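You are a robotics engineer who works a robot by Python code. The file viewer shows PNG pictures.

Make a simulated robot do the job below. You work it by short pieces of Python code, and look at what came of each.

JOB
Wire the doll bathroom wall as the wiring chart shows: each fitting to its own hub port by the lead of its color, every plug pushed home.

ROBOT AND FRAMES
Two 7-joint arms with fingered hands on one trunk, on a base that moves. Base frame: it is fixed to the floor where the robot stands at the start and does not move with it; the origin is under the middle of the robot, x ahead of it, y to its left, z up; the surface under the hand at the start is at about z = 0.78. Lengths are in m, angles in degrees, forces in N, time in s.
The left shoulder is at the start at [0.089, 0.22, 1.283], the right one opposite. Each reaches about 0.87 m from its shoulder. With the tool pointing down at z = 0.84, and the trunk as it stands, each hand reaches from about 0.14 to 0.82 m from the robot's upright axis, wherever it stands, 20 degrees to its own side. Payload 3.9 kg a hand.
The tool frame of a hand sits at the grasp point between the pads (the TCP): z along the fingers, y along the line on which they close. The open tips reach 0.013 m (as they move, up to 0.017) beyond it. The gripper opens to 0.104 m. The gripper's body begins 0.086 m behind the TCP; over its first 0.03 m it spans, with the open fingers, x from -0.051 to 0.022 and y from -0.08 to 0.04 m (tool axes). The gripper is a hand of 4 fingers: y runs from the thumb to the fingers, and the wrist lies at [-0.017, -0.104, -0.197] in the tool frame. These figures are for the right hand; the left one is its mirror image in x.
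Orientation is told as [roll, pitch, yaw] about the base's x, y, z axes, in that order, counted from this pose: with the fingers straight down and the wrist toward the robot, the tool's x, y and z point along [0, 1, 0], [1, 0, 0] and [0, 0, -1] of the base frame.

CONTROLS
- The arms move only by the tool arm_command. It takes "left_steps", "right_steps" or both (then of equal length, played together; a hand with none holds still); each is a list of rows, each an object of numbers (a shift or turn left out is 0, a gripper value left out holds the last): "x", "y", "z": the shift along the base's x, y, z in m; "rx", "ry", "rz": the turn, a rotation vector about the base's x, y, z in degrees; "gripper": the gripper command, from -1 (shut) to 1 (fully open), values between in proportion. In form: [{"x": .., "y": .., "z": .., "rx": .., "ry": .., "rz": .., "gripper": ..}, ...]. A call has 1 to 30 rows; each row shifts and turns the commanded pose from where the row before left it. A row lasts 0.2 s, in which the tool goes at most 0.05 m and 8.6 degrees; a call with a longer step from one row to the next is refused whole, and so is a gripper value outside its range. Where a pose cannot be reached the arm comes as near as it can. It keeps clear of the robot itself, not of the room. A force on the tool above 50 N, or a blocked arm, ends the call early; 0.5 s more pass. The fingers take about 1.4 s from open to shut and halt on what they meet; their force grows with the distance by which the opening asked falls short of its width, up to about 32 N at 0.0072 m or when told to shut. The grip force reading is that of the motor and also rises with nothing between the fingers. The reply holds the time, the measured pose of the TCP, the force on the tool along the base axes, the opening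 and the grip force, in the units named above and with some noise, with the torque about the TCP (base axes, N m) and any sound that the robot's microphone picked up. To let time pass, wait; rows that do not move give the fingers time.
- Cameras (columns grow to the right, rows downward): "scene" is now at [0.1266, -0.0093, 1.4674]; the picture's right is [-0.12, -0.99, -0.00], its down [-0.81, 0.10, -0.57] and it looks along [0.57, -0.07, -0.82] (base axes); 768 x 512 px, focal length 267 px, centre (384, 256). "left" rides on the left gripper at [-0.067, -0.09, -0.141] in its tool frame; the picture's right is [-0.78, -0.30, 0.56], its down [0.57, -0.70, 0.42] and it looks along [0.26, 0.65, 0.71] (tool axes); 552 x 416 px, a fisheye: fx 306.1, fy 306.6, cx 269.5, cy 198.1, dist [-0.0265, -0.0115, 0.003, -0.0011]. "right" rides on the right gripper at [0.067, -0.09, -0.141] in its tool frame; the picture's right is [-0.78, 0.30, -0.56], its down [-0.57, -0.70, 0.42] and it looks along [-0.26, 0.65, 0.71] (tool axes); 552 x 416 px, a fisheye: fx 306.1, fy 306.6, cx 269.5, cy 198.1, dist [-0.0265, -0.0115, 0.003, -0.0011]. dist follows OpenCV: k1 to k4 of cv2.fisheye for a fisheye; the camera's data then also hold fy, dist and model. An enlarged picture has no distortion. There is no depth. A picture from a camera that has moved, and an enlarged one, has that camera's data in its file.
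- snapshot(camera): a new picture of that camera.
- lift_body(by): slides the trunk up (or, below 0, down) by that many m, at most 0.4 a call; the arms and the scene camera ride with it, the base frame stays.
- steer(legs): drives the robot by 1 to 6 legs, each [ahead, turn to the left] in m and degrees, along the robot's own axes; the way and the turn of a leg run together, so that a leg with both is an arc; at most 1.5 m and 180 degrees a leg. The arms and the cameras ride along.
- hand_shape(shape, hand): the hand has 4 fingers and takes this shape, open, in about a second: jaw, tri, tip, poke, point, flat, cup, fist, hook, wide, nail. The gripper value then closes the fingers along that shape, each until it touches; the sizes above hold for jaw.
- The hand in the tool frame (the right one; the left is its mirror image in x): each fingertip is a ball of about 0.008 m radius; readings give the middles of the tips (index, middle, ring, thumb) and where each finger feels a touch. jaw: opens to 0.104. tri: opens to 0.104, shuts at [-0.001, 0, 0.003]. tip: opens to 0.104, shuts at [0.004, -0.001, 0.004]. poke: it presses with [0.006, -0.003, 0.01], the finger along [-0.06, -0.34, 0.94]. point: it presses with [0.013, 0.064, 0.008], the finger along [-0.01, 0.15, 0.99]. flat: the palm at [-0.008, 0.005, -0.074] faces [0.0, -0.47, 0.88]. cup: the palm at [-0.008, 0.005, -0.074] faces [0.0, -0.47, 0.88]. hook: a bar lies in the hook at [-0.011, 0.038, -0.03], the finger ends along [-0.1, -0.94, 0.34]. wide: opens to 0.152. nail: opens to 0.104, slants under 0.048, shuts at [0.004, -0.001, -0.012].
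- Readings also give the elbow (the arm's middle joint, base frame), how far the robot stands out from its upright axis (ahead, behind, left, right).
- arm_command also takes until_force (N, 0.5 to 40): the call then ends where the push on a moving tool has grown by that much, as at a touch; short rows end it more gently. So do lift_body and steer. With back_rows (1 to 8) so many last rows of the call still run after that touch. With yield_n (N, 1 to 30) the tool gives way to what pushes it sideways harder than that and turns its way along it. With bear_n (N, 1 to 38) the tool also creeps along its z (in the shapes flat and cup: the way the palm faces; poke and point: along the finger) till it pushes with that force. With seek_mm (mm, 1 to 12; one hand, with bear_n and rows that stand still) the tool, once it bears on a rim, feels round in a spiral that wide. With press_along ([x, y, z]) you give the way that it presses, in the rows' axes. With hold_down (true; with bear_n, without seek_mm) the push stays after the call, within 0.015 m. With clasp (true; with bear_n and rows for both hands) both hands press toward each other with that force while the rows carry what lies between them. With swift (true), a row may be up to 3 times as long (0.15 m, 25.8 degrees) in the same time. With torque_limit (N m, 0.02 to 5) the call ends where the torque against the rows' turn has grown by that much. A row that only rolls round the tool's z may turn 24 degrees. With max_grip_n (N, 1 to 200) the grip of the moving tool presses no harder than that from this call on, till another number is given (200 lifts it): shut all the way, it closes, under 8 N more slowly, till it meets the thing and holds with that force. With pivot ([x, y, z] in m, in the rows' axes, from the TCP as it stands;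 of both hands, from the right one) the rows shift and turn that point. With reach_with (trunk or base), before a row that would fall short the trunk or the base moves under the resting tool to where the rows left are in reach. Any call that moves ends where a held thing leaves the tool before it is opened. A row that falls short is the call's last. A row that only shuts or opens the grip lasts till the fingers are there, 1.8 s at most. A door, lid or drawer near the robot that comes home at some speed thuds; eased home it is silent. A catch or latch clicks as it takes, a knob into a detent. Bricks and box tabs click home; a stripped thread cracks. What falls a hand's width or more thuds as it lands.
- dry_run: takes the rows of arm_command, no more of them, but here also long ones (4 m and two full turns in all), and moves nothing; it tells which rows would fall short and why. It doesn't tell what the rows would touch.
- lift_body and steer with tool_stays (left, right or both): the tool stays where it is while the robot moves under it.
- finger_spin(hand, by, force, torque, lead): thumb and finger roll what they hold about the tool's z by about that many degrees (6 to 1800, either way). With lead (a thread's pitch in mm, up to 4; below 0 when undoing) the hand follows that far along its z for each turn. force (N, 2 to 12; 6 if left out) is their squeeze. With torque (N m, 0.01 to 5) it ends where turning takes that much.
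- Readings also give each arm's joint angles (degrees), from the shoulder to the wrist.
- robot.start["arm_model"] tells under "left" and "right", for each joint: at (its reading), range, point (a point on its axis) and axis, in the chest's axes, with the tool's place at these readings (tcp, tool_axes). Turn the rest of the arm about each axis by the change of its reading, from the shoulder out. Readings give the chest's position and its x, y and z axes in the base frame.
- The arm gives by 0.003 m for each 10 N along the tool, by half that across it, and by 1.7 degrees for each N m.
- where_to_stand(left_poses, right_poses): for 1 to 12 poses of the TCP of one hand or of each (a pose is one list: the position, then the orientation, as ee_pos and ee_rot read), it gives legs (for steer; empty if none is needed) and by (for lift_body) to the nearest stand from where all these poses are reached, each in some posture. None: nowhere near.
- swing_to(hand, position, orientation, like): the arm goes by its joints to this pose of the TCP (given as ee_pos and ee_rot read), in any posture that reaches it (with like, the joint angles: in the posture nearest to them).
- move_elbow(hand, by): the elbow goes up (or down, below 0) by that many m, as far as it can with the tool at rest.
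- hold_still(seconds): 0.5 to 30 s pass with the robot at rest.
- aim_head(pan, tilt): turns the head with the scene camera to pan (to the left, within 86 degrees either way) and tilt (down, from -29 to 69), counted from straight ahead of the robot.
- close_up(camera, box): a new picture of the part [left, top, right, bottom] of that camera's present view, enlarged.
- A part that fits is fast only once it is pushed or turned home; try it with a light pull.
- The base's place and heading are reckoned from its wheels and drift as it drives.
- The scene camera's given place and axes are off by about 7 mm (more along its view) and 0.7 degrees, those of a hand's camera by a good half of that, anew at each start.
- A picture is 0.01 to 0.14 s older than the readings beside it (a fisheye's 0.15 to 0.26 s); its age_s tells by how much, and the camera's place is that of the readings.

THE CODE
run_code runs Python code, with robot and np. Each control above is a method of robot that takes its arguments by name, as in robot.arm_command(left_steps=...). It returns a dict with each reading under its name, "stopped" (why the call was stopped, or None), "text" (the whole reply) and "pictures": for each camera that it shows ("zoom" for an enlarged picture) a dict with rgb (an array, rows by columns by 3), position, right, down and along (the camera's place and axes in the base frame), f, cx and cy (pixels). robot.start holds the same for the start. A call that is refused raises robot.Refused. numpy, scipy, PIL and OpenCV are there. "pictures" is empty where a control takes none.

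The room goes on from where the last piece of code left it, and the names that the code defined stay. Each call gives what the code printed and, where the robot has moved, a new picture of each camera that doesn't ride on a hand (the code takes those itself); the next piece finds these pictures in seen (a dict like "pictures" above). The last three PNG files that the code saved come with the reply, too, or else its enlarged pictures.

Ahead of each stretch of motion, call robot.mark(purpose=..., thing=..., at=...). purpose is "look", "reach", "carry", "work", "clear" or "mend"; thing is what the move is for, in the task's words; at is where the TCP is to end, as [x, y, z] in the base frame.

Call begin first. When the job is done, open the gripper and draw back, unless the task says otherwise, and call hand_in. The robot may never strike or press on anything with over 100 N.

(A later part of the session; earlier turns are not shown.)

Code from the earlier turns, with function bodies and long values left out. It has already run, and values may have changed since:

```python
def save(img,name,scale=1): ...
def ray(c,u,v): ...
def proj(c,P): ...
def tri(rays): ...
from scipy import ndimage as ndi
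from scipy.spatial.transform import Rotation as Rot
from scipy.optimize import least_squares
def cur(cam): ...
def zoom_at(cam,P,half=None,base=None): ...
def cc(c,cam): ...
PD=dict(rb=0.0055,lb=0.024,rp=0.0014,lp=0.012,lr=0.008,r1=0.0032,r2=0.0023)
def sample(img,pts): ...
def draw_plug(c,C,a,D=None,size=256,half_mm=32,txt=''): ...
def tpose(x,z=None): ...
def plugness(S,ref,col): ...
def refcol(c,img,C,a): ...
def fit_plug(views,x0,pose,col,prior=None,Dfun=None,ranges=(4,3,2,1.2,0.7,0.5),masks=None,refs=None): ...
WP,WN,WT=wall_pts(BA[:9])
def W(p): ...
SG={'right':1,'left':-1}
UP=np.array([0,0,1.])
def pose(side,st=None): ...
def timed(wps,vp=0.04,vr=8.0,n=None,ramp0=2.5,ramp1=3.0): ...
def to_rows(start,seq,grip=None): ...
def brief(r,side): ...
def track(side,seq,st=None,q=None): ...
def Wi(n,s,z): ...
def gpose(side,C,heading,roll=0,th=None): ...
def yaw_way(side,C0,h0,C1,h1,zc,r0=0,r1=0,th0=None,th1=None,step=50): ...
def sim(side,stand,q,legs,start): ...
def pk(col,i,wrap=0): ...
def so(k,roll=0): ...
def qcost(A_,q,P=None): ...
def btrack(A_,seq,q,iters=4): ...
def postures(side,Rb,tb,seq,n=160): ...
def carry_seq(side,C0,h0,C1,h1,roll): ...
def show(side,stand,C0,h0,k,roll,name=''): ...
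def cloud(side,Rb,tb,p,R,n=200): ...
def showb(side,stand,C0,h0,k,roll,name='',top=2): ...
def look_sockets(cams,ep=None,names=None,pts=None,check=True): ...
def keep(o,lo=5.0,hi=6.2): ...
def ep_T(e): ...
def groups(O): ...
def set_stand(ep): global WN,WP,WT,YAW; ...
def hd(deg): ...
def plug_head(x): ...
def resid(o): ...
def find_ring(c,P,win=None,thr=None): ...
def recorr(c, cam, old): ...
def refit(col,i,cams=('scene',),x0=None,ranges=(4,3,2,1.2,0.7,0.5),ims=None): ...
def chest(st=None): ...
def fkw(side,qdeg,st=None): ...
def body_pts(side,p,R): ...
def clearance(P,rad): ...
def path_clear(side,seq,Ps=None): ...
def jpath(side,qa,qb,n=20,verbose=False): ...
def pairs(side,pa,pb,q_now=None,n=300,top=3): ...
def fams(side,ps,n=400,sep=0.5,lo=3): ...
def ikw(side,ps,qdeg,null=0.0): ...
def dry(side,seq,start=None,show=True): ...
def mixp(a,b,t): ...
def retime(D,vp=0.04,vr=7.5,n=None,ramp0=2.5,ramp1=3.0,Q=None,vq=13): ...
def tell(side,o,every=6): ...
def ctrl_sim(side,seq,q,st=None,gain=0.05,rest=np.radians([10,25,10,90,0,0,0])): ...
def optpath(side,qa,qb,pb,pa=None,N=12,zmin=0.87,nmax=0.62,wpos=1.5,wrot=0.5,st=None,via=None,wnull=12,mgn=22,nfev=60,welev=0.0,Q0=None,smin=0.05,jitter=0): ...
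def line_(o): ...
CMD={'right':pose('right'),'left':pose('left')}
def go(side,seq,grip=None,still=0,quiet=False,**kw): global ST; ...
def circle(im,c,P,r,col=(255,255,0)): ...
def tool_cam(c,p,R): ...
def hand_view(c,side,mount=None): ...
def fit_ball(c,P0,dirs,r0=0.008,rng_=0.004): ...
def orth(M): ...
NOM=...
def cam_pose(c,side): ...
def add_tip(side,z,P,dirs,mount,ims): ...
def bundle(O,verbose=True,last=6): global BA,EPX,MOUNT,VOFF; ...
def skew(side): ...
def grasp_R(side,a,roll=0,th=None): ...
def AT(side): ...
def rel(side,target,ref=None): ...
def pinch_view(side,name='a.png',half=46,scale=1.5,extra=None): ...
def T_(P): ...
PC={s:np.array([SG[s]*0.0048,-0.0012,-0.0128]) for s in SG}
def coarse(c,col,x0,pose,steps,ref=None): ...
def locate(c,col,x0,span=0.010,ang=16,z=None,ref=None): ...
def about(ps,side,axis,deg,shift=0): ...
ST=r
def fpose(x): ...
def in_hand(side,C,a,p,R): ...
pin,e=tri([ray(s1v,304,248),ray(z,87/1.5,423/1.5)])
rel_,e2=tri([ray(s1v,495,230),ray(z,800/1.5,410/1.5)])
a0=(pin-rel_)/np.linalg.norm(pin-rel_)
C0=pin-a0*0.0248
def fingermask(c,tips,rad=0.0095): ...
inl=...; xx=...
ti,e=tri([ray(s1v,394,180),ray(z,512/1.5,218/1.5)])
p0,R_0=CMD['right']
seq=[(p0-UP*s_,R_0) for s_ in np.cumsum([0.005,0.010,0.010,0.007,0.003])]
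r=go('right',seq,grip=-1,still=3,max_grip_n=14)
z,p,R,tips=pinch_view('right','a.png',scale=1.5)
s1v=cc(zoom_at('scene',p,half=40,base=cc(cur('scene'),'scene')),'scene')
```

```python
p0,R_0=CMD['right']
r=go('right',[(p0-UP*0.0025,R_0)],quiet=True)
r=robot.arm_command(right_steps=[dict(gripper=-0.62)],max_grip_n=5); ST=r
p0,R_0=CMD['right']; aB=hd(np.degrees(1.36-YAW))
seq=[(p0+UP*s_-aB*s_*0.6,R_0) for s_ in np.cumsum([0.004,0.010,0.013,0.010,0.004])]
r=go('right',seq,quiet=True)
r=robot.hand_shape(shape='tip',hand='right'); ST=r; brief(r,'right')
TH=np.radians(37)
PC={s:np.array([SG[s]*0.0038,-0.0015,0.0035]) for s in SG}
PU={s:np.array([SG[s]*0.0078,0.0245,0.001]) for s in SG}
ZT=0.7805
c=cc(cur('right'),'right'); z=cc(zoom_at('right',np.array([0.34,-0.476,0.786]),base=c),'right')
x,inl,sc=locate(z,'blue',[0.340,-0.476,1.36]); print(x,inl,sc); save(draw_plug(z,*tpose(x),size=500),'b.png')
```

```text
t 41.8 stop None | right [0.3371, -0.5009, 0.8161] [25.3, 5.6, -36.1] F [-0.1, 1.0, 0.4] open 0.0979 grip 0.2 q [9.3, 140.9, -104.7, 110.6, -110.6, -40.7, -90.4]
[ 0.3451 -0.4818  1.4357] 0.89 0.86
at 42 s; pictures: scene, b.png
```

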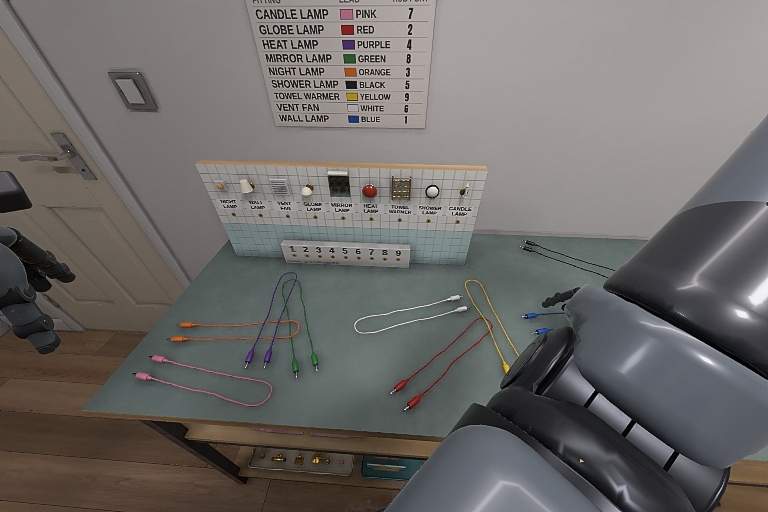

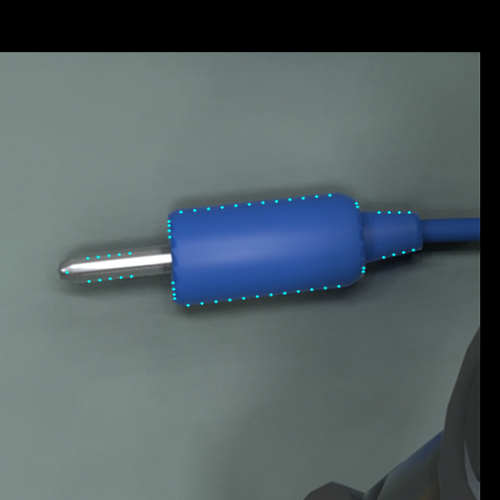

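```python
def look_plug(side,col,x0,span=0.010,ang=16,ref=None,pic='b.png',half=46):
    c=cc(cur(side),side); z=cc(zoom_at(side,tpose(x0)[0],half=half,base=c),side); x,inl,sc=locate(z,col,x0,span,ang,ref=ref)
    p,R=cam_pose(cur(side),side); m=p+R@PC[side]; C,a=tpose(x)
    print('plug',x[:2],'head %.1f'%plug_head(x),'inl',inl,'sc',sc,'| pinch rel (fwd,left,up) mm',(np.array([(m-C)@a,(m-C)@np.cross(UP,a),m[2]-ZT])*1000).round(1))
    if pic: save(draw_plug(z,C,a,size=450),pic)
    return x,inl,sc
x,inl,sc=look_plug('right','blue',[0.388,-0.490,1.42])
ROLL=5; BACK=0.001
def pick_pose(side,x,up,back=0): C,a=tpose(x); return gpose(side,np.r_[C[:2],ZT+up]-a*(BACK+back),plug_head(x),ROLL)
if inl>0.55 and sc>0.6:
    ref=cam_pose(cur('right'),'right'); g1=rel('right',pick_pose('right',x,0.036,0.006),ref); g2=rel('right',pick_pose('right',x,0.017),ref)
    seq=timed([CMD['right'],g1,g2],vp=0.010,vr=3.5); print(len(seq)); t=dry('right',seq)
    if t.startswith('every'):
        robot.mark(purpose='mend',thing='blue lead plug',at=(g2[0]-UP*0.007).round(3).tolist())
        r=go('right',seq,grip=-0.65,still=1); print(r['right_fingertips'])
        x,inl,sc=look_plug('right','blue',x,0.005,8); z,p,R,tips=pinch_view('right')
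```

```text
plug [ 0.3888 -0.4911] head 105.3 inl 0.91 sc 0.88 | pinch rel (fwd,left,up) mm [-11.   48.7  35.1]
9
every row is in reach
t 44.3 stop None | right [0.3882, -0.4978, 0.7997] [34.8, 13.7, -24.5] F [0.5, -0.5, 0.6] open 0.0196 grip 0.0 q [3.6, 129.6, -91.2, 94.6, -128.2, -48.8, -68.1]
    ["right joints allow a turn about the tool's z of: [70.0, -100.0]"]
    off cmd mm [ 1.9 -0.5 -0.1] deg [-0.    0.07 -0.12]
[[0.0078, 0.0162, 0.0041], [-0.0109, -0.0035, -0.0448], [-0.03, -0.0073, -0.055], [0.0, -0.0182, 0.0027]]
plug [ 0.3888 -0.4916] head 104.6 inl 0.58 sc 0.8 | pinch rel (fwd,left,up) mm [-0.6  0.5 19.4]
at 44 s; pictures: scene, b.png, a.png
```

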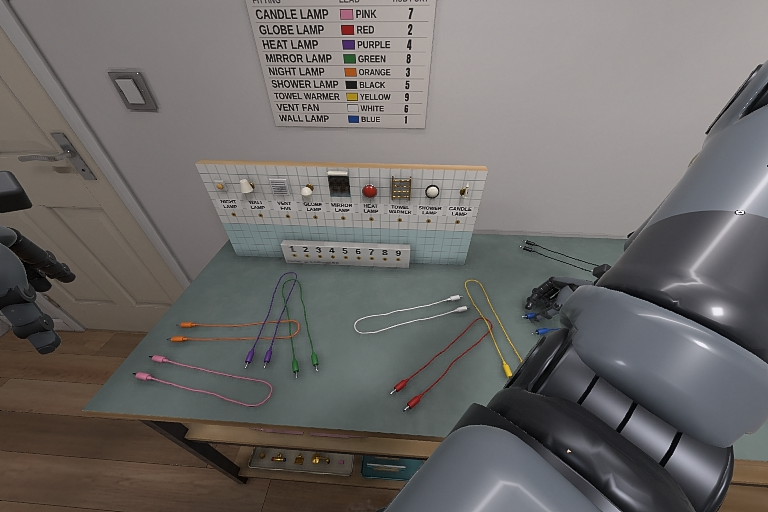

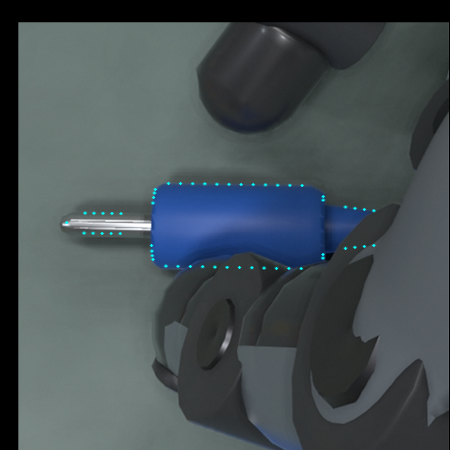

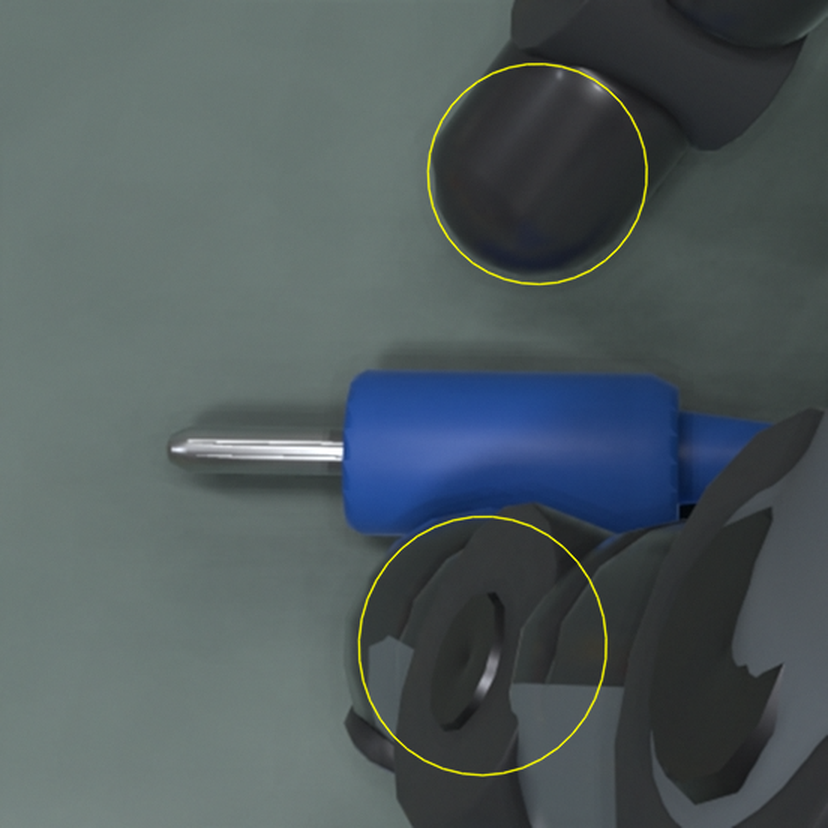

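```python
def touch_down(side,x,fast=(0.002,0.0025,0.002)):
    p,R=cam_pose(cur(side),side); tg=pick_pose(side,x,0); d=np.r_[(tg[0]+tg[1]@PC[side]-p-R@PC[side])[:2],0]
    p0,R_0=CMD[side]; seq=[(p0+d*min(1,(k+1)/2)-UP*s_,R_0) for k,s_ in enumerate(np.cumsum(list(fast)+[0.0012]*8))]
    r=go(side,seq,until_force=2.5); p,R=cam_pose(cur(side),side); print('   pinch height mm %.1f'%(((p+R@PC[side])[2]-ZT)*1000),'torque',r[side+'_wrist_torque']); return r
def shut(side,f=4,bear=3):
    global ST
    r=robot.arm_command(**{side+'_steps':[dict(gripper=-1),dict(x=0)]},max_grip_n=f,bear_n=bear,press_along=[0,0,-1]); ST=r; CMD[side]=pose(side); brief(r,side); print(r[side+'_fingertips'])
    p,R=cam_pose(cur(side),side); print('   pinch height mm %.1f'%(((p+R@PC[side])[2]-ZT)*1000)); return r
r=touch_down('right',x); pinch_view('right','a.png',scale=1)
r=shut('right'); pinch_view('right','b.png',scale=1)
robot.mark(purpose='carry',thing='blue lead plug to hub port 1',at=(WP['h1']-WN*0.015).round(3).tolist())
p0,R_0=CMD['right']; r=go('right',[(p0+UP*s_,R_0) for s_ in np.cumsum([0.003,0.005,0.005,0.003])],still=1); print(r['right_fingertips'])
z,p,R,tips=pinch_view('right','c.png',scale=1)
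```

```text
t 46.0 stop stopped in row 6 (right hand): the force on the tool changed by as much as was asked; the commanded pose now lies on the row's line, as far along as the tool got | right [0.3859, -0.4982, 0.7918] [34.8, 13.7, -24.5] F [-0.5, 0.5, 1.5] open 0.0194 grip 0.1 q [3.7, 128.2, -91.4, 93.8, -127.8, -48.5, -68.8]
    ['right_touch: [[0.0026, 0.0175, 0.0131], -, -, -]', "right joints allow a turn about the tool's z of: [70.0, -100.0]", "stopped in row 6 (right hand): the force on the tool changed by as much as was asked; the commanded pose now lies on the row's line, as far along as the tool got"]
    off cmd mm [0. 0. 0.] deg [0. 0. 0.]
   pinch height mm 11.9 torque [0.02, 0.0, -0.01]
t 48.1 stop None | right [0.3863, -0.4976, 0.7915] [34.8, 13.7, -24.5] F [-0.5, -0.1, 1.8] open 0.0062 grip 4.0 q [3.7, 128.0, -91.5, 93.7, -127.6, -48.5, -69.0]
    ['left_mean force: [-0.29, 0.13, -0.3]', 'right_mean force: [-0.22, 0.39, 2.71]', 'right_touch: [[0.0039, 0.003, 0.006], -, -, [0.0004, -0.0058, 0.0044]]', "right joints allow a turn about the tool's z of: [70.0, -100.0]"]
[[0.0076, 0.0074, 0.0046], [-0.0108, -0.0032, -0.0529], [-0.0299, -0.0056, -0.0605], [-0.0001, -0.0134, 0.0036]]
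   pinch height mm 11.4
t 49.4 stop stopped in row 5 (right hand): the held thing left the tool; the commanded pose is now the measured one | right [0.3877, -0.4985, 0.8018] [34.8, 13.7, -24.5] F [-0.1, -0.1, -0.1] open 0.0 grip 4.2 q [3.2, 129.9, -91.0, 94.7, -128.2, -49.0, -67.9]
    ["right joints allow a turn about the tool's z of: [70.0, -110.0]", 'stopped in row 5 (right hand): the held thing left the tool; the commanded pose is now the measured one']
    off cmd mm [0. 0. 0.] deg [0. 0. 0.]
[[0.0064, 0.0049, 0.0045], [-0.0108, -0.0041, -0.0461], [-0.0298, -0.0066, -0.0537], [-0.0001, -0.008, 0.0025]]
at 49 s; pictures: scene, a.png, b.png, c.png
```

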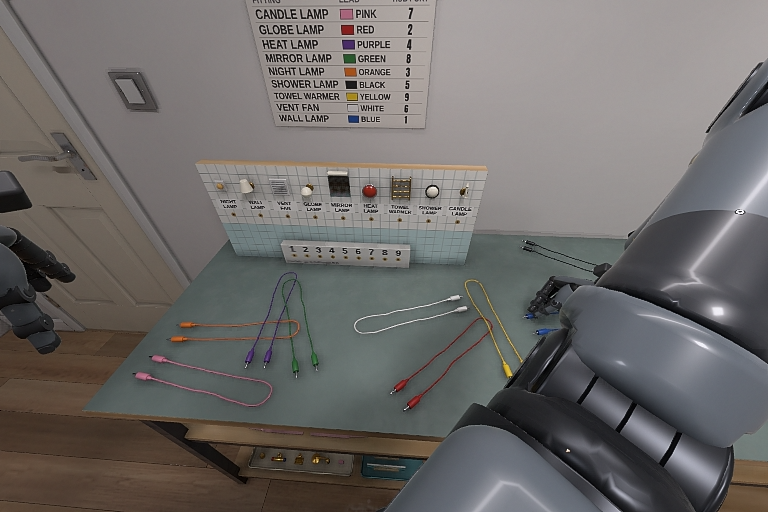

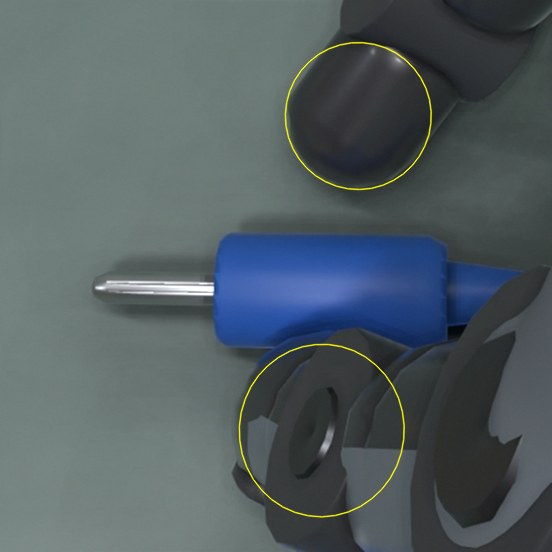

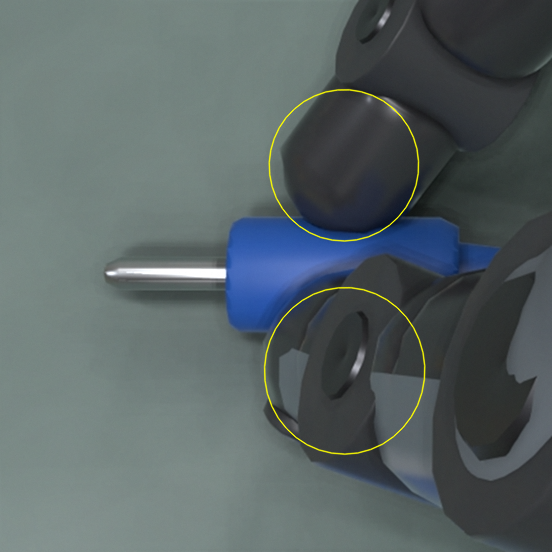

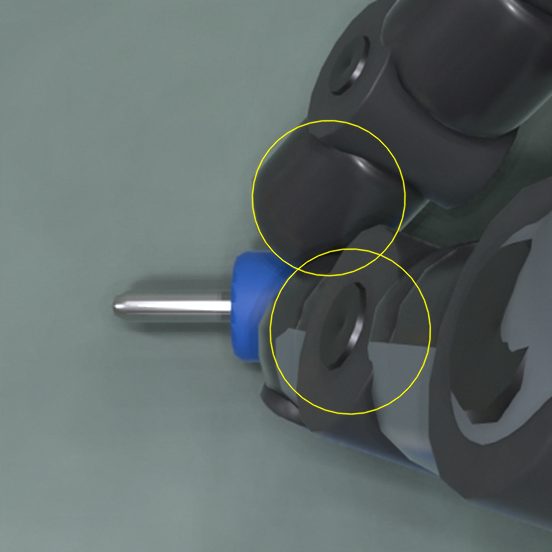

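```python
robot.mark(purpose='mend',thing='blue lead plug',at=[0.345,-0.485,0.78])
TH=np.radians(25)
PC={s:np.array([SG[s]*0.0045,-0.0018,-0.0128]) for s in SG}
PU={s:np.array([SG[s]*0.0089,0.021,0.0006]) for s in SG}
ROLL=0; BACK=0.005; ZT=0.7803
xb=np.array([0.3451,-0.4818,1.4357]); ref=cam_pose(cur('right'),'right')
g1=rel('right',pick_pose('right',xb,0.046,0.02),ref)
seq=timed([CMD['right'],(CMD['right'][0]+UP*0.015,CMD['right'][1]),g1],vp=0.02,vr=5); t=dry('right',seq)
if t.startswith('every'):
    r=go('right',seq,grip=-0.3,quiet=True)
    r=robot.hand_shape(shape='nail',hand='right'); ST=r; brief(r,'right')
    xb,inl,sc=look_plug('right','blue',xb)
    xt,_,_=look_plug('right','blue',[0.3888,-0.4916,1.41],pic='a.png')
```

```text
every row is in reach
t 51.9 stop None | right [0.3422, -0.5055, 0.8126] [23.7, 8.2, -29.1] F [0.1, 0.2, 0.0] open 0.0978 grip 0.1 q [5.3, 138.6, -98.5, 106.2, -118.6, -41.6, -85.5]
plug [ 0.3438 -0.4822] head 106.0 inl 0.85 sc 0.87 | pinch rel (fwd,left,up) mm [-24.4  -2.8  46.7]
plug [ 0.3883 -0.4925] head 106.2 inl 0.82 sc 0.88 | pinch rel (fwd,left,up) mm [-20.3  42.8  46.7]
at 52 s; pictures: scene, b.png, a.png
```

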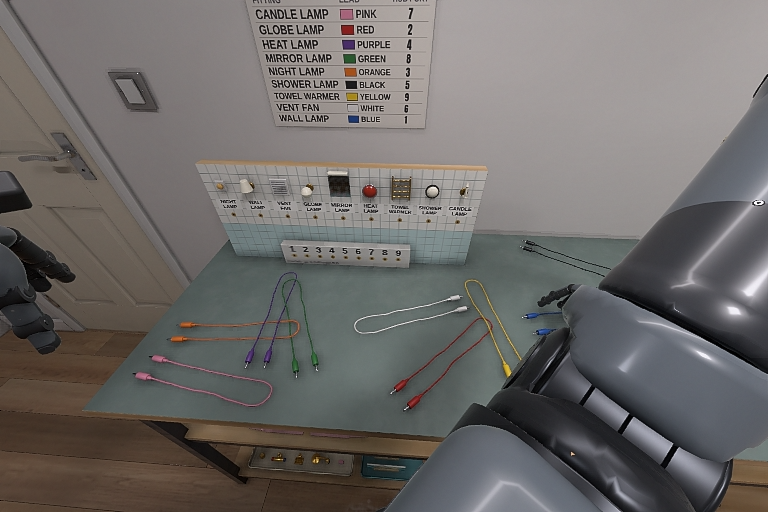

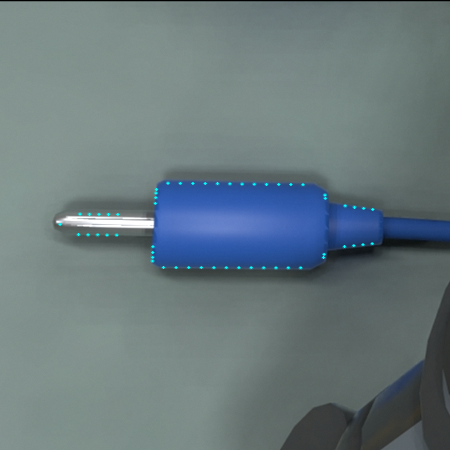

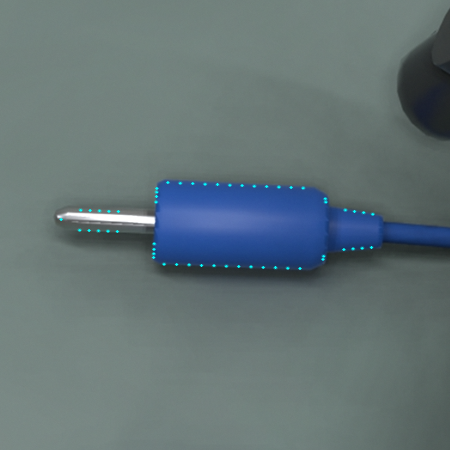

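```python
c=cc(cur('right'),'right'); CAL=[]
for x_ in(xb,xt):
    z=cc(zoom_at('right',tpose(x_)[0]+tpose(x_)[1]*0.003,base=c),'right'); CAL.append((z,x_))
    x2,inl=fit_plug([z],np.r_[x_,PD['rb'],PD['lb'],0.014,PD['rp'],PD['r1'],PD['r2']],tpose,'blue',Dfun=lambda x:dict(PD,rb=x[3],lb=x[4],lp=x[5],rp=x[6],r1=x[7],r2=x[8]),ranges=(1,0.6,0.4,0.3))
    print(x2[:3],(x2[3:]*1000).round(2),inl)
save(z['rgb'],'c.png',2)
ref=cam_pose(cur('right'),'right'); left_of=np.cross(UP,tpose(xb)[1])
g1=rel('right',pick_pose('right',xb,0.034,0.005),ref); g2=rel('right',pick_pose('right',xb,0.016),ref); g2=(g2[0]+left_of*0.002,g2[1])
seq=timed([CMD['right'],g1,g2],vp=0.007,vr=3.5); print(len(seq)); t=dry('right',seq)
if t.startswith('every'):
    r=go('right',seq,grip=-0.62,still=1); print(r['right_fingertips'])
    xb,inl,sc=look_plug('right','blue',xb,0.005,8); z,p,R,tips=pinch_view('right',scale=1)
```

```text
[ 0.3439 -0.4824  1.4183] [ 5.95 24.08 13.57  0.72  3.41  2.38] [1.0]
[ 0.3885 -0.4927  1.4237] [ 5.91 24.05 13.52  0.75  3.33  2.34] [1.0]
8
every row is in reach
t 54.2 stop None | right [0.3416, -0.485, 0.7806] [23.7, 8.2, -29.7] F [-0.2, 0.0, -0.4] open 0.0203 grip 0.1 q [8.1, 134.8, -101.1, 108.0, -112.9, -38.7, -93.2]
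    ["right joints allow a turn about the tool's z of: [40.0, -120.0]"]
    off cmd mm [ 0.5  0.8 -0.3] deg [-0.19  0.15 -0.15]
[[0.0095, 0.0154, -0.0116], [-0.011, -0.0043, -0.0464], [-0.0299, -0.0069, -0.0551], [0.0011, -0.02, -0.0125]]
plug [ 0.3435 -0.4814] head 105.9 inl 0.69 sc 0.84 | pinch rel (fwd,left,up) mm [-4.8  2.1 15.7]
at 54 s; pictures: scene, c.png, b.png, a.png
```

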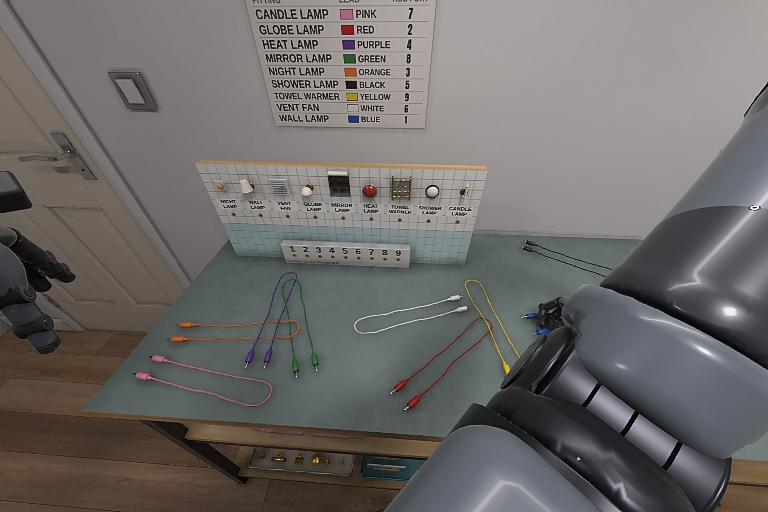

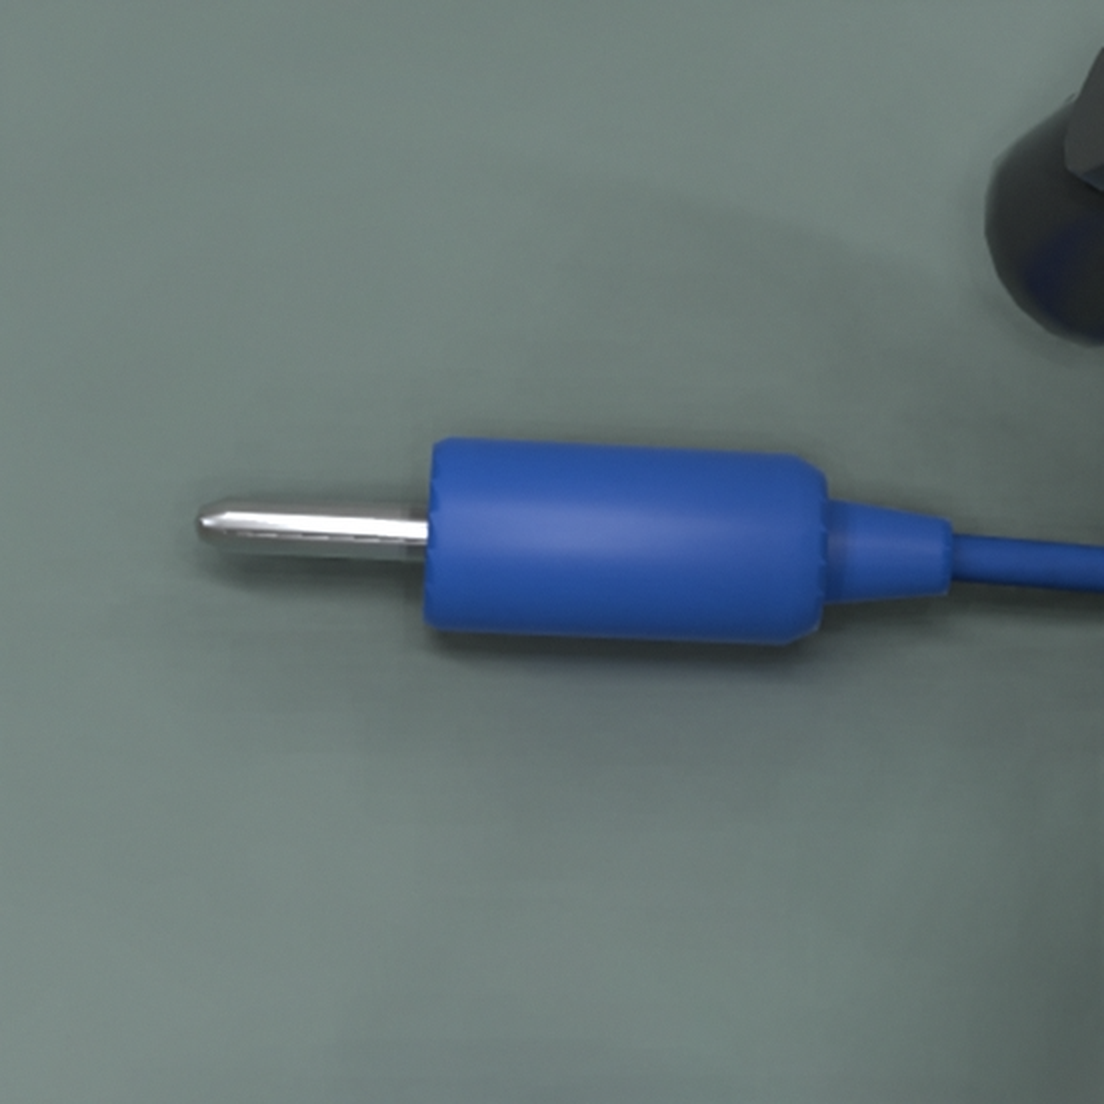

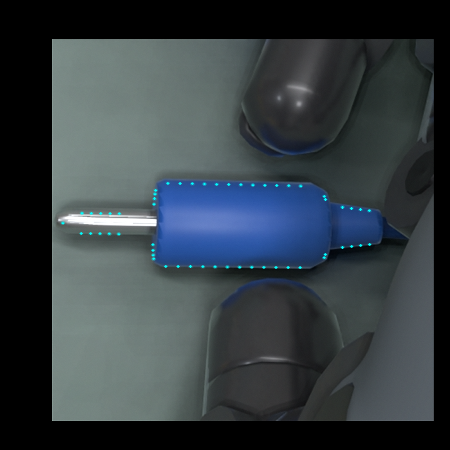

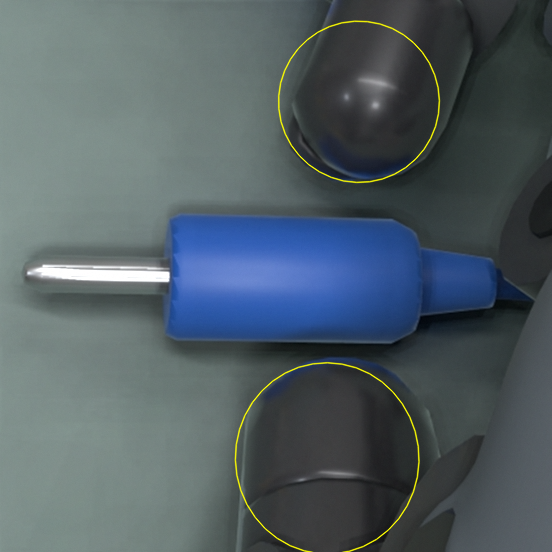

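```python
PD.update(rb=0.00595,lb=0.024,lp=0.0138,rp=0.0017,r1=0.0034,r2=0.0024)
def touch_down(side,x,fast=(0.002,0.002),lat=0.0):
    p,R=cam_pose(cur(side),side); tg=pick_pose(side,x,0); d=np.r_[(tg[0]+tg[1]@PC[side]-p-R@PC[side])[:2],0]+np.cross(UP,tpose(x)[1])*SG[side]*lat
    p0,R_0=CMD[side]; seq=[(p0+d*min(1,(k+1)/2)-UP*s_,R_0) for k,s_ in enumerate(np.cumsum(list(fast)+[0.0012]*9))]
    r=go(side,seq,until_force=2.5); p,R=cam_pose(cur(side),side); print('   pinch height mm %.1f'%(((p+R@PC[side])[2]-ZT)*1000),'torque',r[side+'_wrist_torque']); return r
r=touch_down('right',xb,lat=0.0015); pinch_view('right','a.png',scale=1)
p,R=cam_pose(cur('right'),'right'); hgt=(p+R@PC['right'])[2]-ZT
if hgt<0.0108:
    r=shut('right',5,2.5); pinch_view('right','b.png',scale=1)
    robot.mark(purpose='carry',thing='blue lead plug to hub port 1',at=(WP['h1']-WN*0.015).round(3).tolist())
    p0,R_0=CMD['right']; r=go('right',[(p0+UP*s_,R_0) for s_ in np.cumsum([0.004,0.008,0.008,0.008,0.004])],still=1); print(r['right_fingertips'])
    z,p,R,tips=pinch_view('right','c.png',scale=1.5)
```

```text
t 55.9 stop stopped in row 6 (right hand): the force on the tool changed by as much as was asked; the commanded pose now lies on the row's line, as far along as the tool got | right [0.3426, -0.4861, 0.7768] [23.7, 8.1, -29.7] F [-0.1, 1.0, 1.7] open 0.0201 grip 0.1 q [8.4, 133.8, -101.3, 107.4, -112.2, -38.6, -94.0]
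    ['right_touch: [[0.0044, 0.0204, -0.005], -, -, -]', "right joints allow a turn about the tool's z of: [50.0, -120.0]", "stopped in row 6 (right hand): the force on the tool changed by as much as was asked; the commanded pose now lies on the row's line, as far along as the tool got"]
    off cmd mm [0. 0. 0.] deg [0. 0. 0.]
   pinch height mm 10.3 torque [-0.03, -0.05, 0.01]
t 57.4 stop None | right [0.3424, -0.4863, 0.7761] [23.7, 8.2, -29.7] F [-0.1, -0.7, 2.5] open 0.0071 grip 3.7 q [8.3, 133.7, -101.4, 107.4, -112.2, -38.6, -94.1]
    ['left_mean force: [0.07, -0.28, -0.22]', 'right_mean force: [0.28, 0.02, 1.62]', 'right_touch: [[0.0054, 0.0063, -0.0088], -, -, [0.0031, -0.0071, -0.0123]]', "right joints allow a turn about the tool's z of: [50.0, -120.0]"]
[[0.0079, 0.0089, -0.0116], [-0.0106, -0.003, -0.0513], [-0.0297, -0.0057, -0.0595], [0.0009, -0.0129, -0.0141]]
   pinch height mm 9.1
t 58.8 stop None | right [0.3399, -0.4849, 0.809] [23.7, 8.2, -29.7] F [0.4, 0.5, -0.3] open 0.0062 grip 3.0 q [5.7, 139.8, -98.6, 110.3, -115.7, -39.6, -89.1]
    ['right_touch: [[0.005, 0.0028, -0.0101], -, -, [0.002, -0.0088, -0.0113]]', "right joints allow a turn about the tool's z of: [30.0, -120.0]"]
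    off cmd mm [-2.5  1.4  0.9] deg [0. 0. 0.]
[[0.0085, 0.0077, -0.0114], [-0.0104, -0.003, -0.0522], [-0.0306, -0.006, -0.0597], [0.0001, -0.0146, -0.014]]
at 59 s; pictures: scene, a.png, b.png, c.png
```

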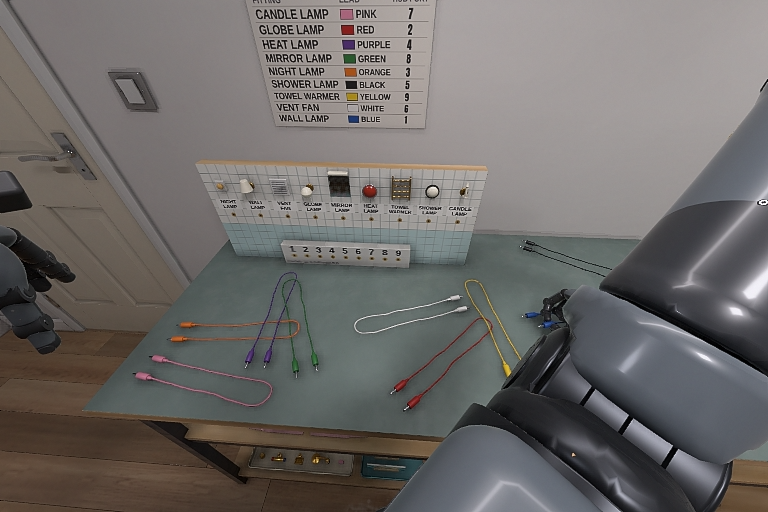

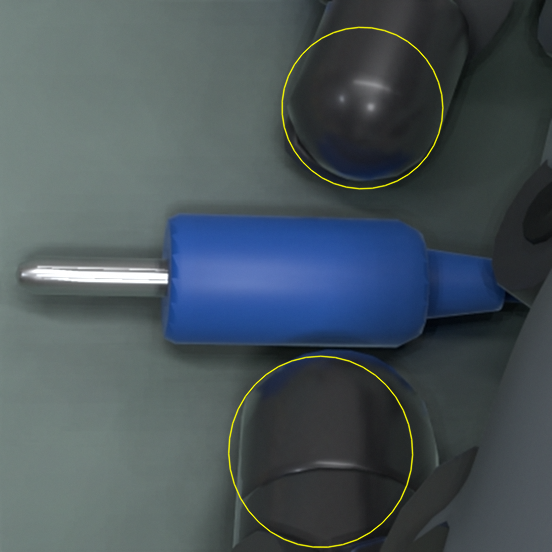

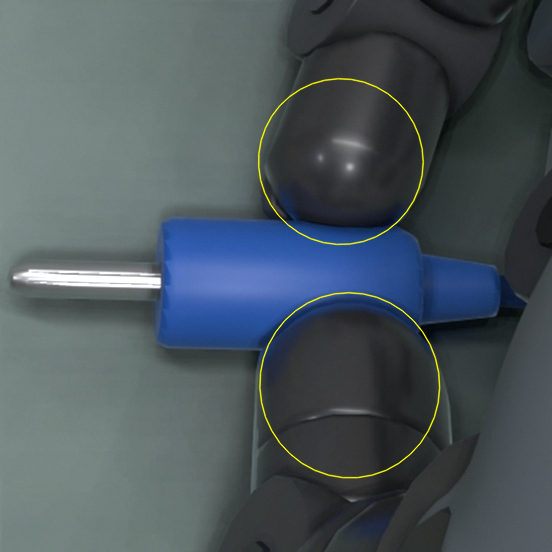

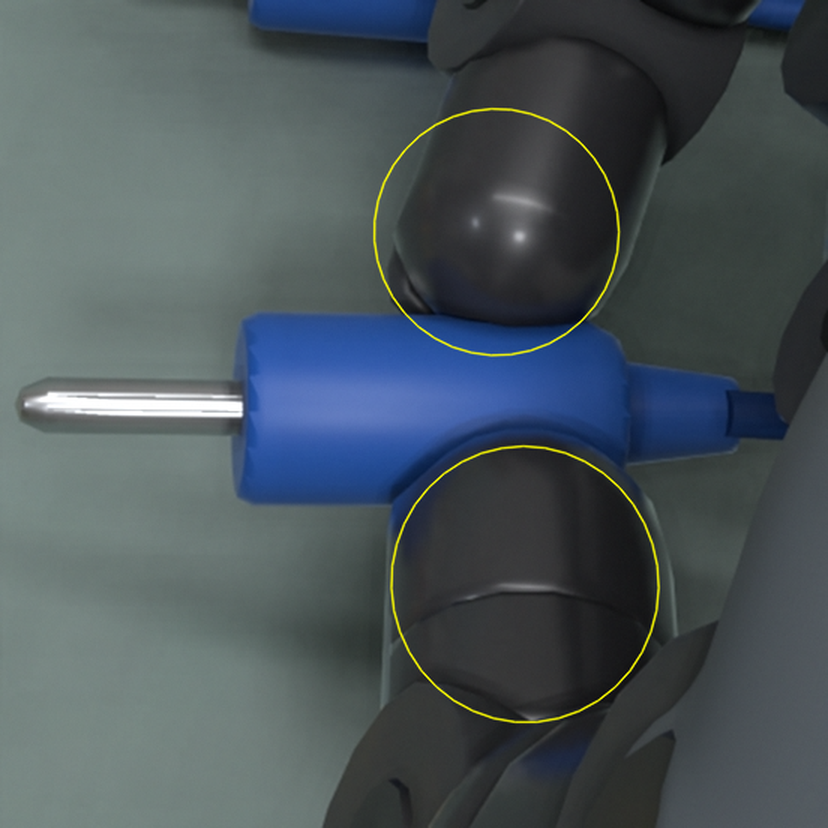

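```python
PD.update(rf=0.0052,rr=0.0048,lr=0.0075)
def contour3(cam_pos,C,a,D=None,pin=True):
    D=D or PD; a=a/np.linalg.norm(a); h=D['lb']/2
    v=cam_pos-C; va=v@a; vp=v-va*a; dp=np.linalg.norm(vp); vp=vp/dp; w=np.cross(a,vp)
    P=[];N=[];I=[]; cb=D['rb']/dp; sb=np.sqrt(1-cb*cb)
    for sg in(1,-1):
        for s in np.linspace(-h+0.0035,h-0.0015,14): P.append(C+a*s+D['rb']*(sg*w*sb+vp*cb));N.append(sg*w);I.append(0)
        for s in np.linspace(0.25,0.85,4): P.append(C-a*(h+D['lr']*s)+sg*w*(D['r1']+(D['r2']-D['r1'])*s));N.append(sg*w);I.append(1)
    side=-1 if va>h else 1
    for th in np.radians([-55,-47,-39,-31,31,39,47,55]):
        P.append(C+a*h+D['rf']*(side*vp*np.cos(th)+w*np.sin(th)));N.append(a);I.append(3)
    side=-1 if va<-h else 1
    for th in np.radians([-66,-56,56,66]):
        P.append(C-a*h+D['rr']*(side*vp*np.cos(th)+w*np.sin(th)));N.append(-a);I.append(4)
    P.append(C+a*(h+D['lp']));N.append(a);I.append(5)
    for th in np.radians([-20,0,20]):
        P.append(C+a*h+(D['rp']*(vp*np.cos(th)+w*np.sin(th)) if va>h else D['rf']*vp+D['rp']*w*np.sin(th)));N.append(a);I.append(6)
    return np.array(P),np.array(N),np.array(I)
def edges(c,img,C,a,rng_mm,D=None,col=None,mask=None):
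    P,N,I=contour3(c['position'],C,a,D)
    p=proj(c,P); n=proj(c,P+N*1e-4)-p; n/=np.linalg.norm(n,axis=1)[:,None]
    ta=proj(c,P+a*1e-4)-p; ta/=np.linalg.norm(ta,axis=1)[:,None]
    sd=I<=2; nn=np.stack([-ta[:,1],ta[:,0]],1); nn*=np.sign((nn*n).sum(1))[:,None]; n[sd]=nn[sd]
    ppm=c['f']/((C-c['position'])@c['along'])/1000
    R=max(2.5,rng_mm*ppm); st=max(0.4,ppm*0.04); k=max(1,int(round(max(1.0,ppm*0.12)/st))); ts=np.arange(-R-2*k*st,R+2.01*k*st,st)
    S=sample(img,p[:,None,:]+ts[None,:,None]*n[:,None,:])
    g=np.zeros(S.shape[:2]); d=S[:,2*k:]-S[:,:-2*k]
    dm=d.mean(-1,keepdims=True); g[:,k:-k]=np.sqrt((dm[...,0]**2)+4*((d-dm)**2).sum(-1))
    if col is not None:
        name,ref=col; pl=plugness(S,ref,name); dd=np.zeros_like(g); dd[:,2*k:-2*k]=np.clip((pl[:,:-4*k]-pl[:,4*k:])*1.6,0,1)
        body=np.isin(I,(0,1,3,4,6)); g[body]*=dd[body]
    g=g*np.exp(-0.5*(ts/(R*1.2))**2)[None]
    j=np.clip(g.argmax(1),1,len(ts)-2); ar=np.arange(len(j))
    ia=np.nonzero(I==5)[0][0]; ga=g[ia]; pk_=[m for m in range(1,len(ts)-1) if ga[m]>=ga[m-1] and ga[m]>=ga[m+1] and ga[m]>max(7,0.22*ga.max())]
    if pk_: j[ia]=pk_[-1]
    y0,y1,y2=g[ar,j-1],g[ar,j],g[ar,j+1]; off=np.clip(0.5*(y0-y2)/(y0-2*y1+y2-1e-9),-1,1)
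    q=p+(ts[j]+off*st)[:,None]*n
    w=np.clip(y1/10,0,1); w[I==5]*=(0.7 if rng_mm<1.3 else 0.05); w[I==1]*=0.4; w[I==4]*=0.6
    H,Wd=img.shape[:2]; w[(q[:,0]<2)|(q[:,0]>Wd-2)|(q[:,1]<2)|(q[:,1]>H-2)]=0
    if mask is not None: w=w*mask(P,I)
    return q,n,w,ppm,I
def fit_plug(views,x0,pose,col,prior=None,Dfun=None,ranges=(4,3,2,1.2,0.7,0.5),masks=None,refs=None,info=None,sig_=None):
    imgs=[ndi.gaussian_filter(c['rgb'].astype(float),(0.7,0.7,0)) for c in views]; x=np.array(x0,float)
    for rg in ranges:
        C,a=pose(x); D=Dfun(x) if Dfun else None
        E=[edges(c,im,C,a,rg,D,col=(col,refs[i] if refs and refs[i] is not None else refcol(c,im,C+a*0.004,a)),mask=(masks[i] if masks else None)) for i,(c,im) in enumerate(zip(views,imgs))]
        def f(x):
            C,a=pose(x); D=Dfun(x) if Dfun else None; r=[]
            for c,(q,n,w,ppm,I) in zip(views,E):
                r.append(((proj(c,contour3(c['position'],C,a,D)[0])-q)*n).sum(1)*w/(0.03*ppm+0.35)/max(1,2*rg))
            if prior: r.append(prior(x))
            return np.concatenate(r)
        s=least_squares(f,x,loss='cauchy',x_scale='jac',max_nfev=30); x=s.x
    rs=[((proj(c,contour3(c['position'],*pose(x),Dfun(x) if Dfun else None)[0])-q)*n).sum(1) for c,(q,n,w,ppm,I) in zip(views,E)]
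    inl=[round(float(np.mean((np.abs(r_)<0.25*e[3]+0.5)&(e[2]>0.2))),2) for r_,e in zip(rs,E)]
    if info is not None: info.update(res=rs,E=E,cov=np.linalg.pinv(s.jac.T@s.jac))
    return x,inl
# calibrate the end features on the two clear table views
for zc,x_ in CAL:
    inf={}; x2,inl=fit_plug([zc],np.r_[x_,PD['rb'],PD['lb'],PD['lp']],tpose,'blue',Dfun=lambda x:dict(PD,rb=x[3],lb=x[4],lp=x[5]),ranges=(1,0.6,0.4),info=inf)
    q,n,w,ppm,I=inf['E'][0]; print((x2[3:]*1000).round(2),inl,{k:(inf['res'][0][I==k]/ppm).round(2).tolist() for k in(3,4,5,6)})
z,p,R,tips=pinch_view('right','c.png',half=52,scale=1)
s1v=cc(zoom_at('scene',p,half=40,base=cc(cur('scene'),'scene')),'scene')
a0=R@AT('right'); C0=p+R@PC['right']+a0*0.005-UP*0.003; x0=np.r_[C0,np.arctan2(a0[1],a0[0]),np.arcsin(a0[2])]
thumbm=lambda c:fingermask(c,tips[[3]],0.0098)
inf={}; x1,inl=fit_plug([z],x0,fpose,'blue',ranges=(2,1.2,0.7,0.4,0.4),masks=[thumbm(z)],prior=lambda x:(x-x0)/[.004,.004,.004,.2,.2],info=inf); print('one view',x1,np.degrees(x1[3:]),inl,'sd',np.sqrt(np.diag(inf['cov']))); in_hand('right',*fpose(x1),p,R)
q,n,w,ppm,I=inf['E'][0]; print({k:(inf['res'][0][I==k]/ppm).round(2).tolist() for k in(3,4,5,6)})
x2,inl=fit_plug([z,s1v],x1,fpose,'blue',ranges=(2,1.2,0.7,0.4,0.4),masks=[thumbm(z),thumbm(s1v)]); print('two views',x2,np.degrees(x2[3:]),inl); in_hand('right',*fpose(x2),p,R)
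save(np.hstack([draw_plug(v,*fpose(x1),size=500) for v in(z,s1v)]),'a.png')
```

```text
[ 5.95 24.13 13.98] [1.0] {3: [0.0, 0.0, -0.01, 0.0, -0.01, -0.01, -0.0, 0.0], 4: [-0.02, -0.03, 0.04, 0.01], 5: [-0.0], 6: [0.02, 0.01, -0.01]}
[ 5.92 24.1  13.48] [1.0] {3: [0.01, -0.02, -0.02, -0.05, 0.01, 0.01, 0.01, 0.01], 4: [-0.03, -0.03, 0.03, 0.03], 5: [-0.0], 6: [0.02, 0.02, -0.01]}
one view [ 0.3404 -0.4809  0.8193  1.431   0.0117] [81.9905  0.6713] [0.73] sd [0.0001 0.0001 0.0004 0.0038 0.008 ]
  plug centre from pinch (fwd,left,up) mm [ 5.   0.8 -4. ] tilt 24.2 side -0.2
{3: [0.01, -0.02, -0.01, 0.02, 0.01, -0.01, -0.02, -0.01], 4: [0.61, -0.39, -0.05, -0.05], 5: [-0.17], 6: [0.01, 0.0, -0.01]}
two views [ 0.341  -0.4813  0.8172  1.4432  0.0579] [82.6891  3.3197] [0.75, 0.21]
  plug centre from pinch (fwd,left,up) mm [ 4.4  0.1 -6.3] tilt 21.6 side -0.9
at 59 s; pictures: c.png, a.png
```

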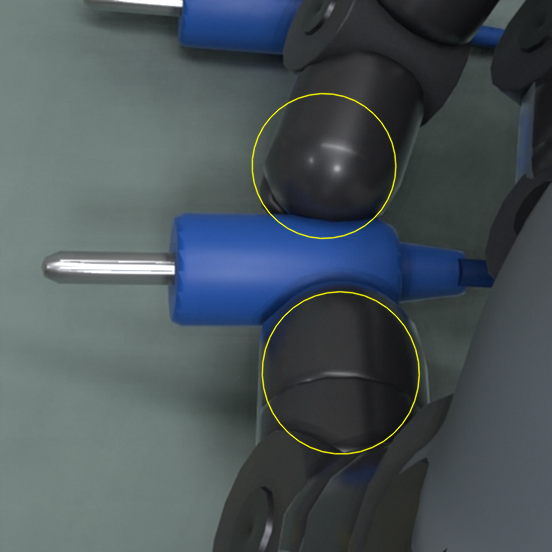

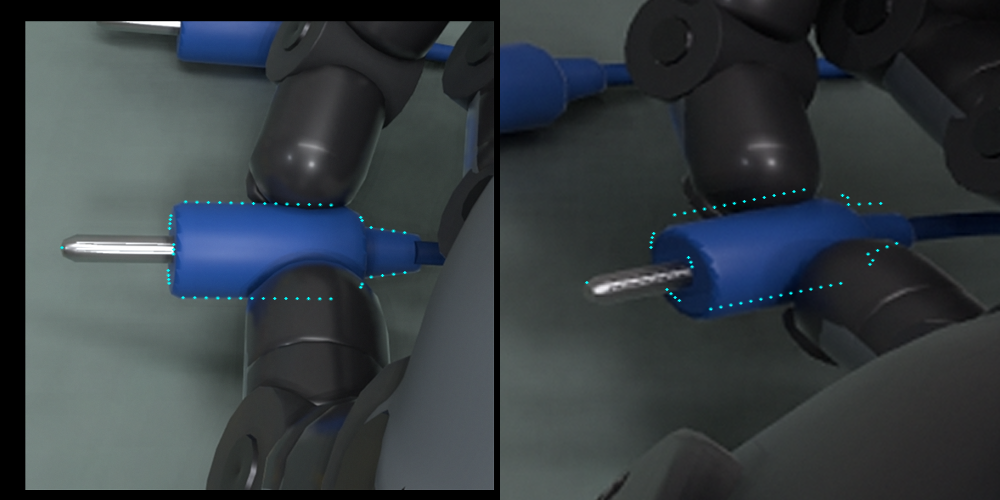

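```python
BL=np.array([[.0045,-.002,-.013,.011],[.011,.030,-.018,.011],[.012,.042,-.045,.012],[-.004,-.036,-.02,.012],[0,-.04,-.05,.016],[-.034,.027,-.037,.013],[.012,.024,-.081,.014],[-.038,.02,-.085,.015],[-.008,-.03,-.1,.033],[.069,-.096,-.148,.019],[-.017,-.07,-.153,.045],[-.017,-.104,-.197,.05]])
def body_pts(side,p,R): return p+(BL[:,:3]*[SG[side],1,1])@R.T,BL[:,3]
HOLD={}
def set_hold(side,x,p,R):
    C,a=fpose(x); HOLD[side]=dict(C=R.T@(C-p),a=R.T@a); HOLD[side]['tip']=HOLD[side]['C']+HOLD[side]['a']*(PD['lb']/2+PD['lp'])
def ins_R(side,roll,th):
    at=skew(side).T@HOLD[side]['a']; sd=np.arcsin(at[1]); R=grasp_R(side,WN,0,np.radians(th))
    y=R@skew(side)[:,1]; R=Rot.from_rotvec(np.cross(y,WN)*sd).as_matrix()@R
    return Rot.from_rotvec(WN*np.radians(roll)*SG[side]).as_matrix()@R
def ins_pose(side,S,gap,roll,th,up=0):
    R=ins_R(side,roll,th); return S-WN*gap+UP*up-R@HOLD[side]['tip'],R
set_hold('right',x1,p,R)
for gap,th in((0.025,28),(0,28),(-0.0138,28),(-0.0138,33)):
    ps=ins_pose('right',WP['h1'],gap,28,th); a_=ps[1]@HOLD['right']['a']; cam=ps[0]+ps[1]@NOM['right']['position']
    print(gap,th,'axis',W(a_).round(3),'camera',(W(cam)-W(WP['h1'])).round(3),path_clear('right',[ps]))
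pre=ins_pose('right',WP['h1'],0.028,28,28); cands=[]
qb,e=ikw('right',pre,[70,42,-65,65,-130,92,13]); print(qb,e)
for j in(0,25,25):
    o=optpath('right',ST['right_joint angles'],qb,pre,pa=CMD['right'],jitter=j,welev=0.8,zmin=0.85,nmax=0.60); print(line_(o)); cands.append(o)
o2=min(cands,key=lambda o:o['cost']+100*o['simerr']); tell('right',o2)
dry('right',o2['rows']+[ins_pose('right',WP['h1'],-0.014,28,33)])
```

```text
0.025 28 axis [ 0.998 -0.031  0.058] camera [-0.034 -0.021  0.166] {'wall': 0.038, 'lamps': -0.007, 'hub': 0.042, 'room': 0.223, 'table': 0.01}
0 28 axis [ 0.998 -0.031  0.058] camera [-0.009 -0.021  0.166] {'wall': 0.013, 'lamps': -0.013, 'hub': 0.017, 'room': 0.198, 'table': 0.01}
-0.0138 28 axis [ 0.998 -0.031  0.058] camera [ 0.004 -0.021  0.166] {'wall': -0.0, 'lamps': -0.013, 'hub': 0.003, 'room': 0.185, 'table': 0.01}
-0.0138 33 axis [ 0.988 -0.072  0.135] camera [-0.009 -0.02   0.165] {'wall': 0.014, 'lamps': -0.011, 'hub': 0.004, 'room': 0.199, 'table': 0.007}
[  67.6964   36.9759  -56.0605   47.014  -118.0897   90.5156   10.4731] 4.41837500826516e-06
('cost 5.2 mg 6 rows 29 simerr 0.000', [61, 32, -37, 49, -136, 97, 7], [60, 32, -35, 49, -138, 97, 6], -0.004)
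('cost 5.3 mg 7 rows 30 simerr 0.000', [66, 36, -51, 48, -123, 92, 10], [68, 37, -57, 47, -117, 90, 11], -0.004)
('cost 5.2 mg 5 rows 29 simerr 0.000', [61, 32, -37, 49, -136, 97, 7], [60, 32, -35, 49, -137, 97, 6], -0.004)
cost 5.18 margin 6 {'wall': 0.041, 'lamps': -0.004, 'hub': 0.045, 'room': 0.226, 'table': 0.01}
     [ 0.511 -0.305  0.808] head 85 elev -1 [   6  140  -99  110 -116  -40  -89]
     [ 0.564 -0.186  0.826] head 95 elev 6 [   3  141  -76  113 -126  -34  -73]
     [ 0.593 -0.081  0.843] head 102 elev 6 [   0  141  -55  116 -132  -23  -62]
     [ 0.602 -0.     0.85 ] head 103 elev 1 [  -4  140  -37  120 -131   -5  -59]
     [0.602 0.056 0.85 ] head 92 elev 1 [  -3  131  -25  124 -127   19  -56]
     [0.596 0.099 0.849] head 74 elev 8 [  -1  115  -18  124 -124   40  -48]
     [0.592 0.138 0.852] head 53 elev 12 [   6   96  -16  121 -122   58  -39]
     [0.594 0.189 0.852] head 35 elev 8 [  19   79  -21  114 -121   73  -28]
     [0.604 0.251 0.845] head 19 elev -1 [  33   62  -27   99 -123   86  -17]
     [0.627 0.309 0.826] head 2 elev -9 [  47   47  -33   78 -128   94   -5]
     [0.654 0.344 0.802] head -20 elev -9 [  61   32  -37   49 -136   97    7]
every row is in reach
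at 59 s; pictures: scene
```

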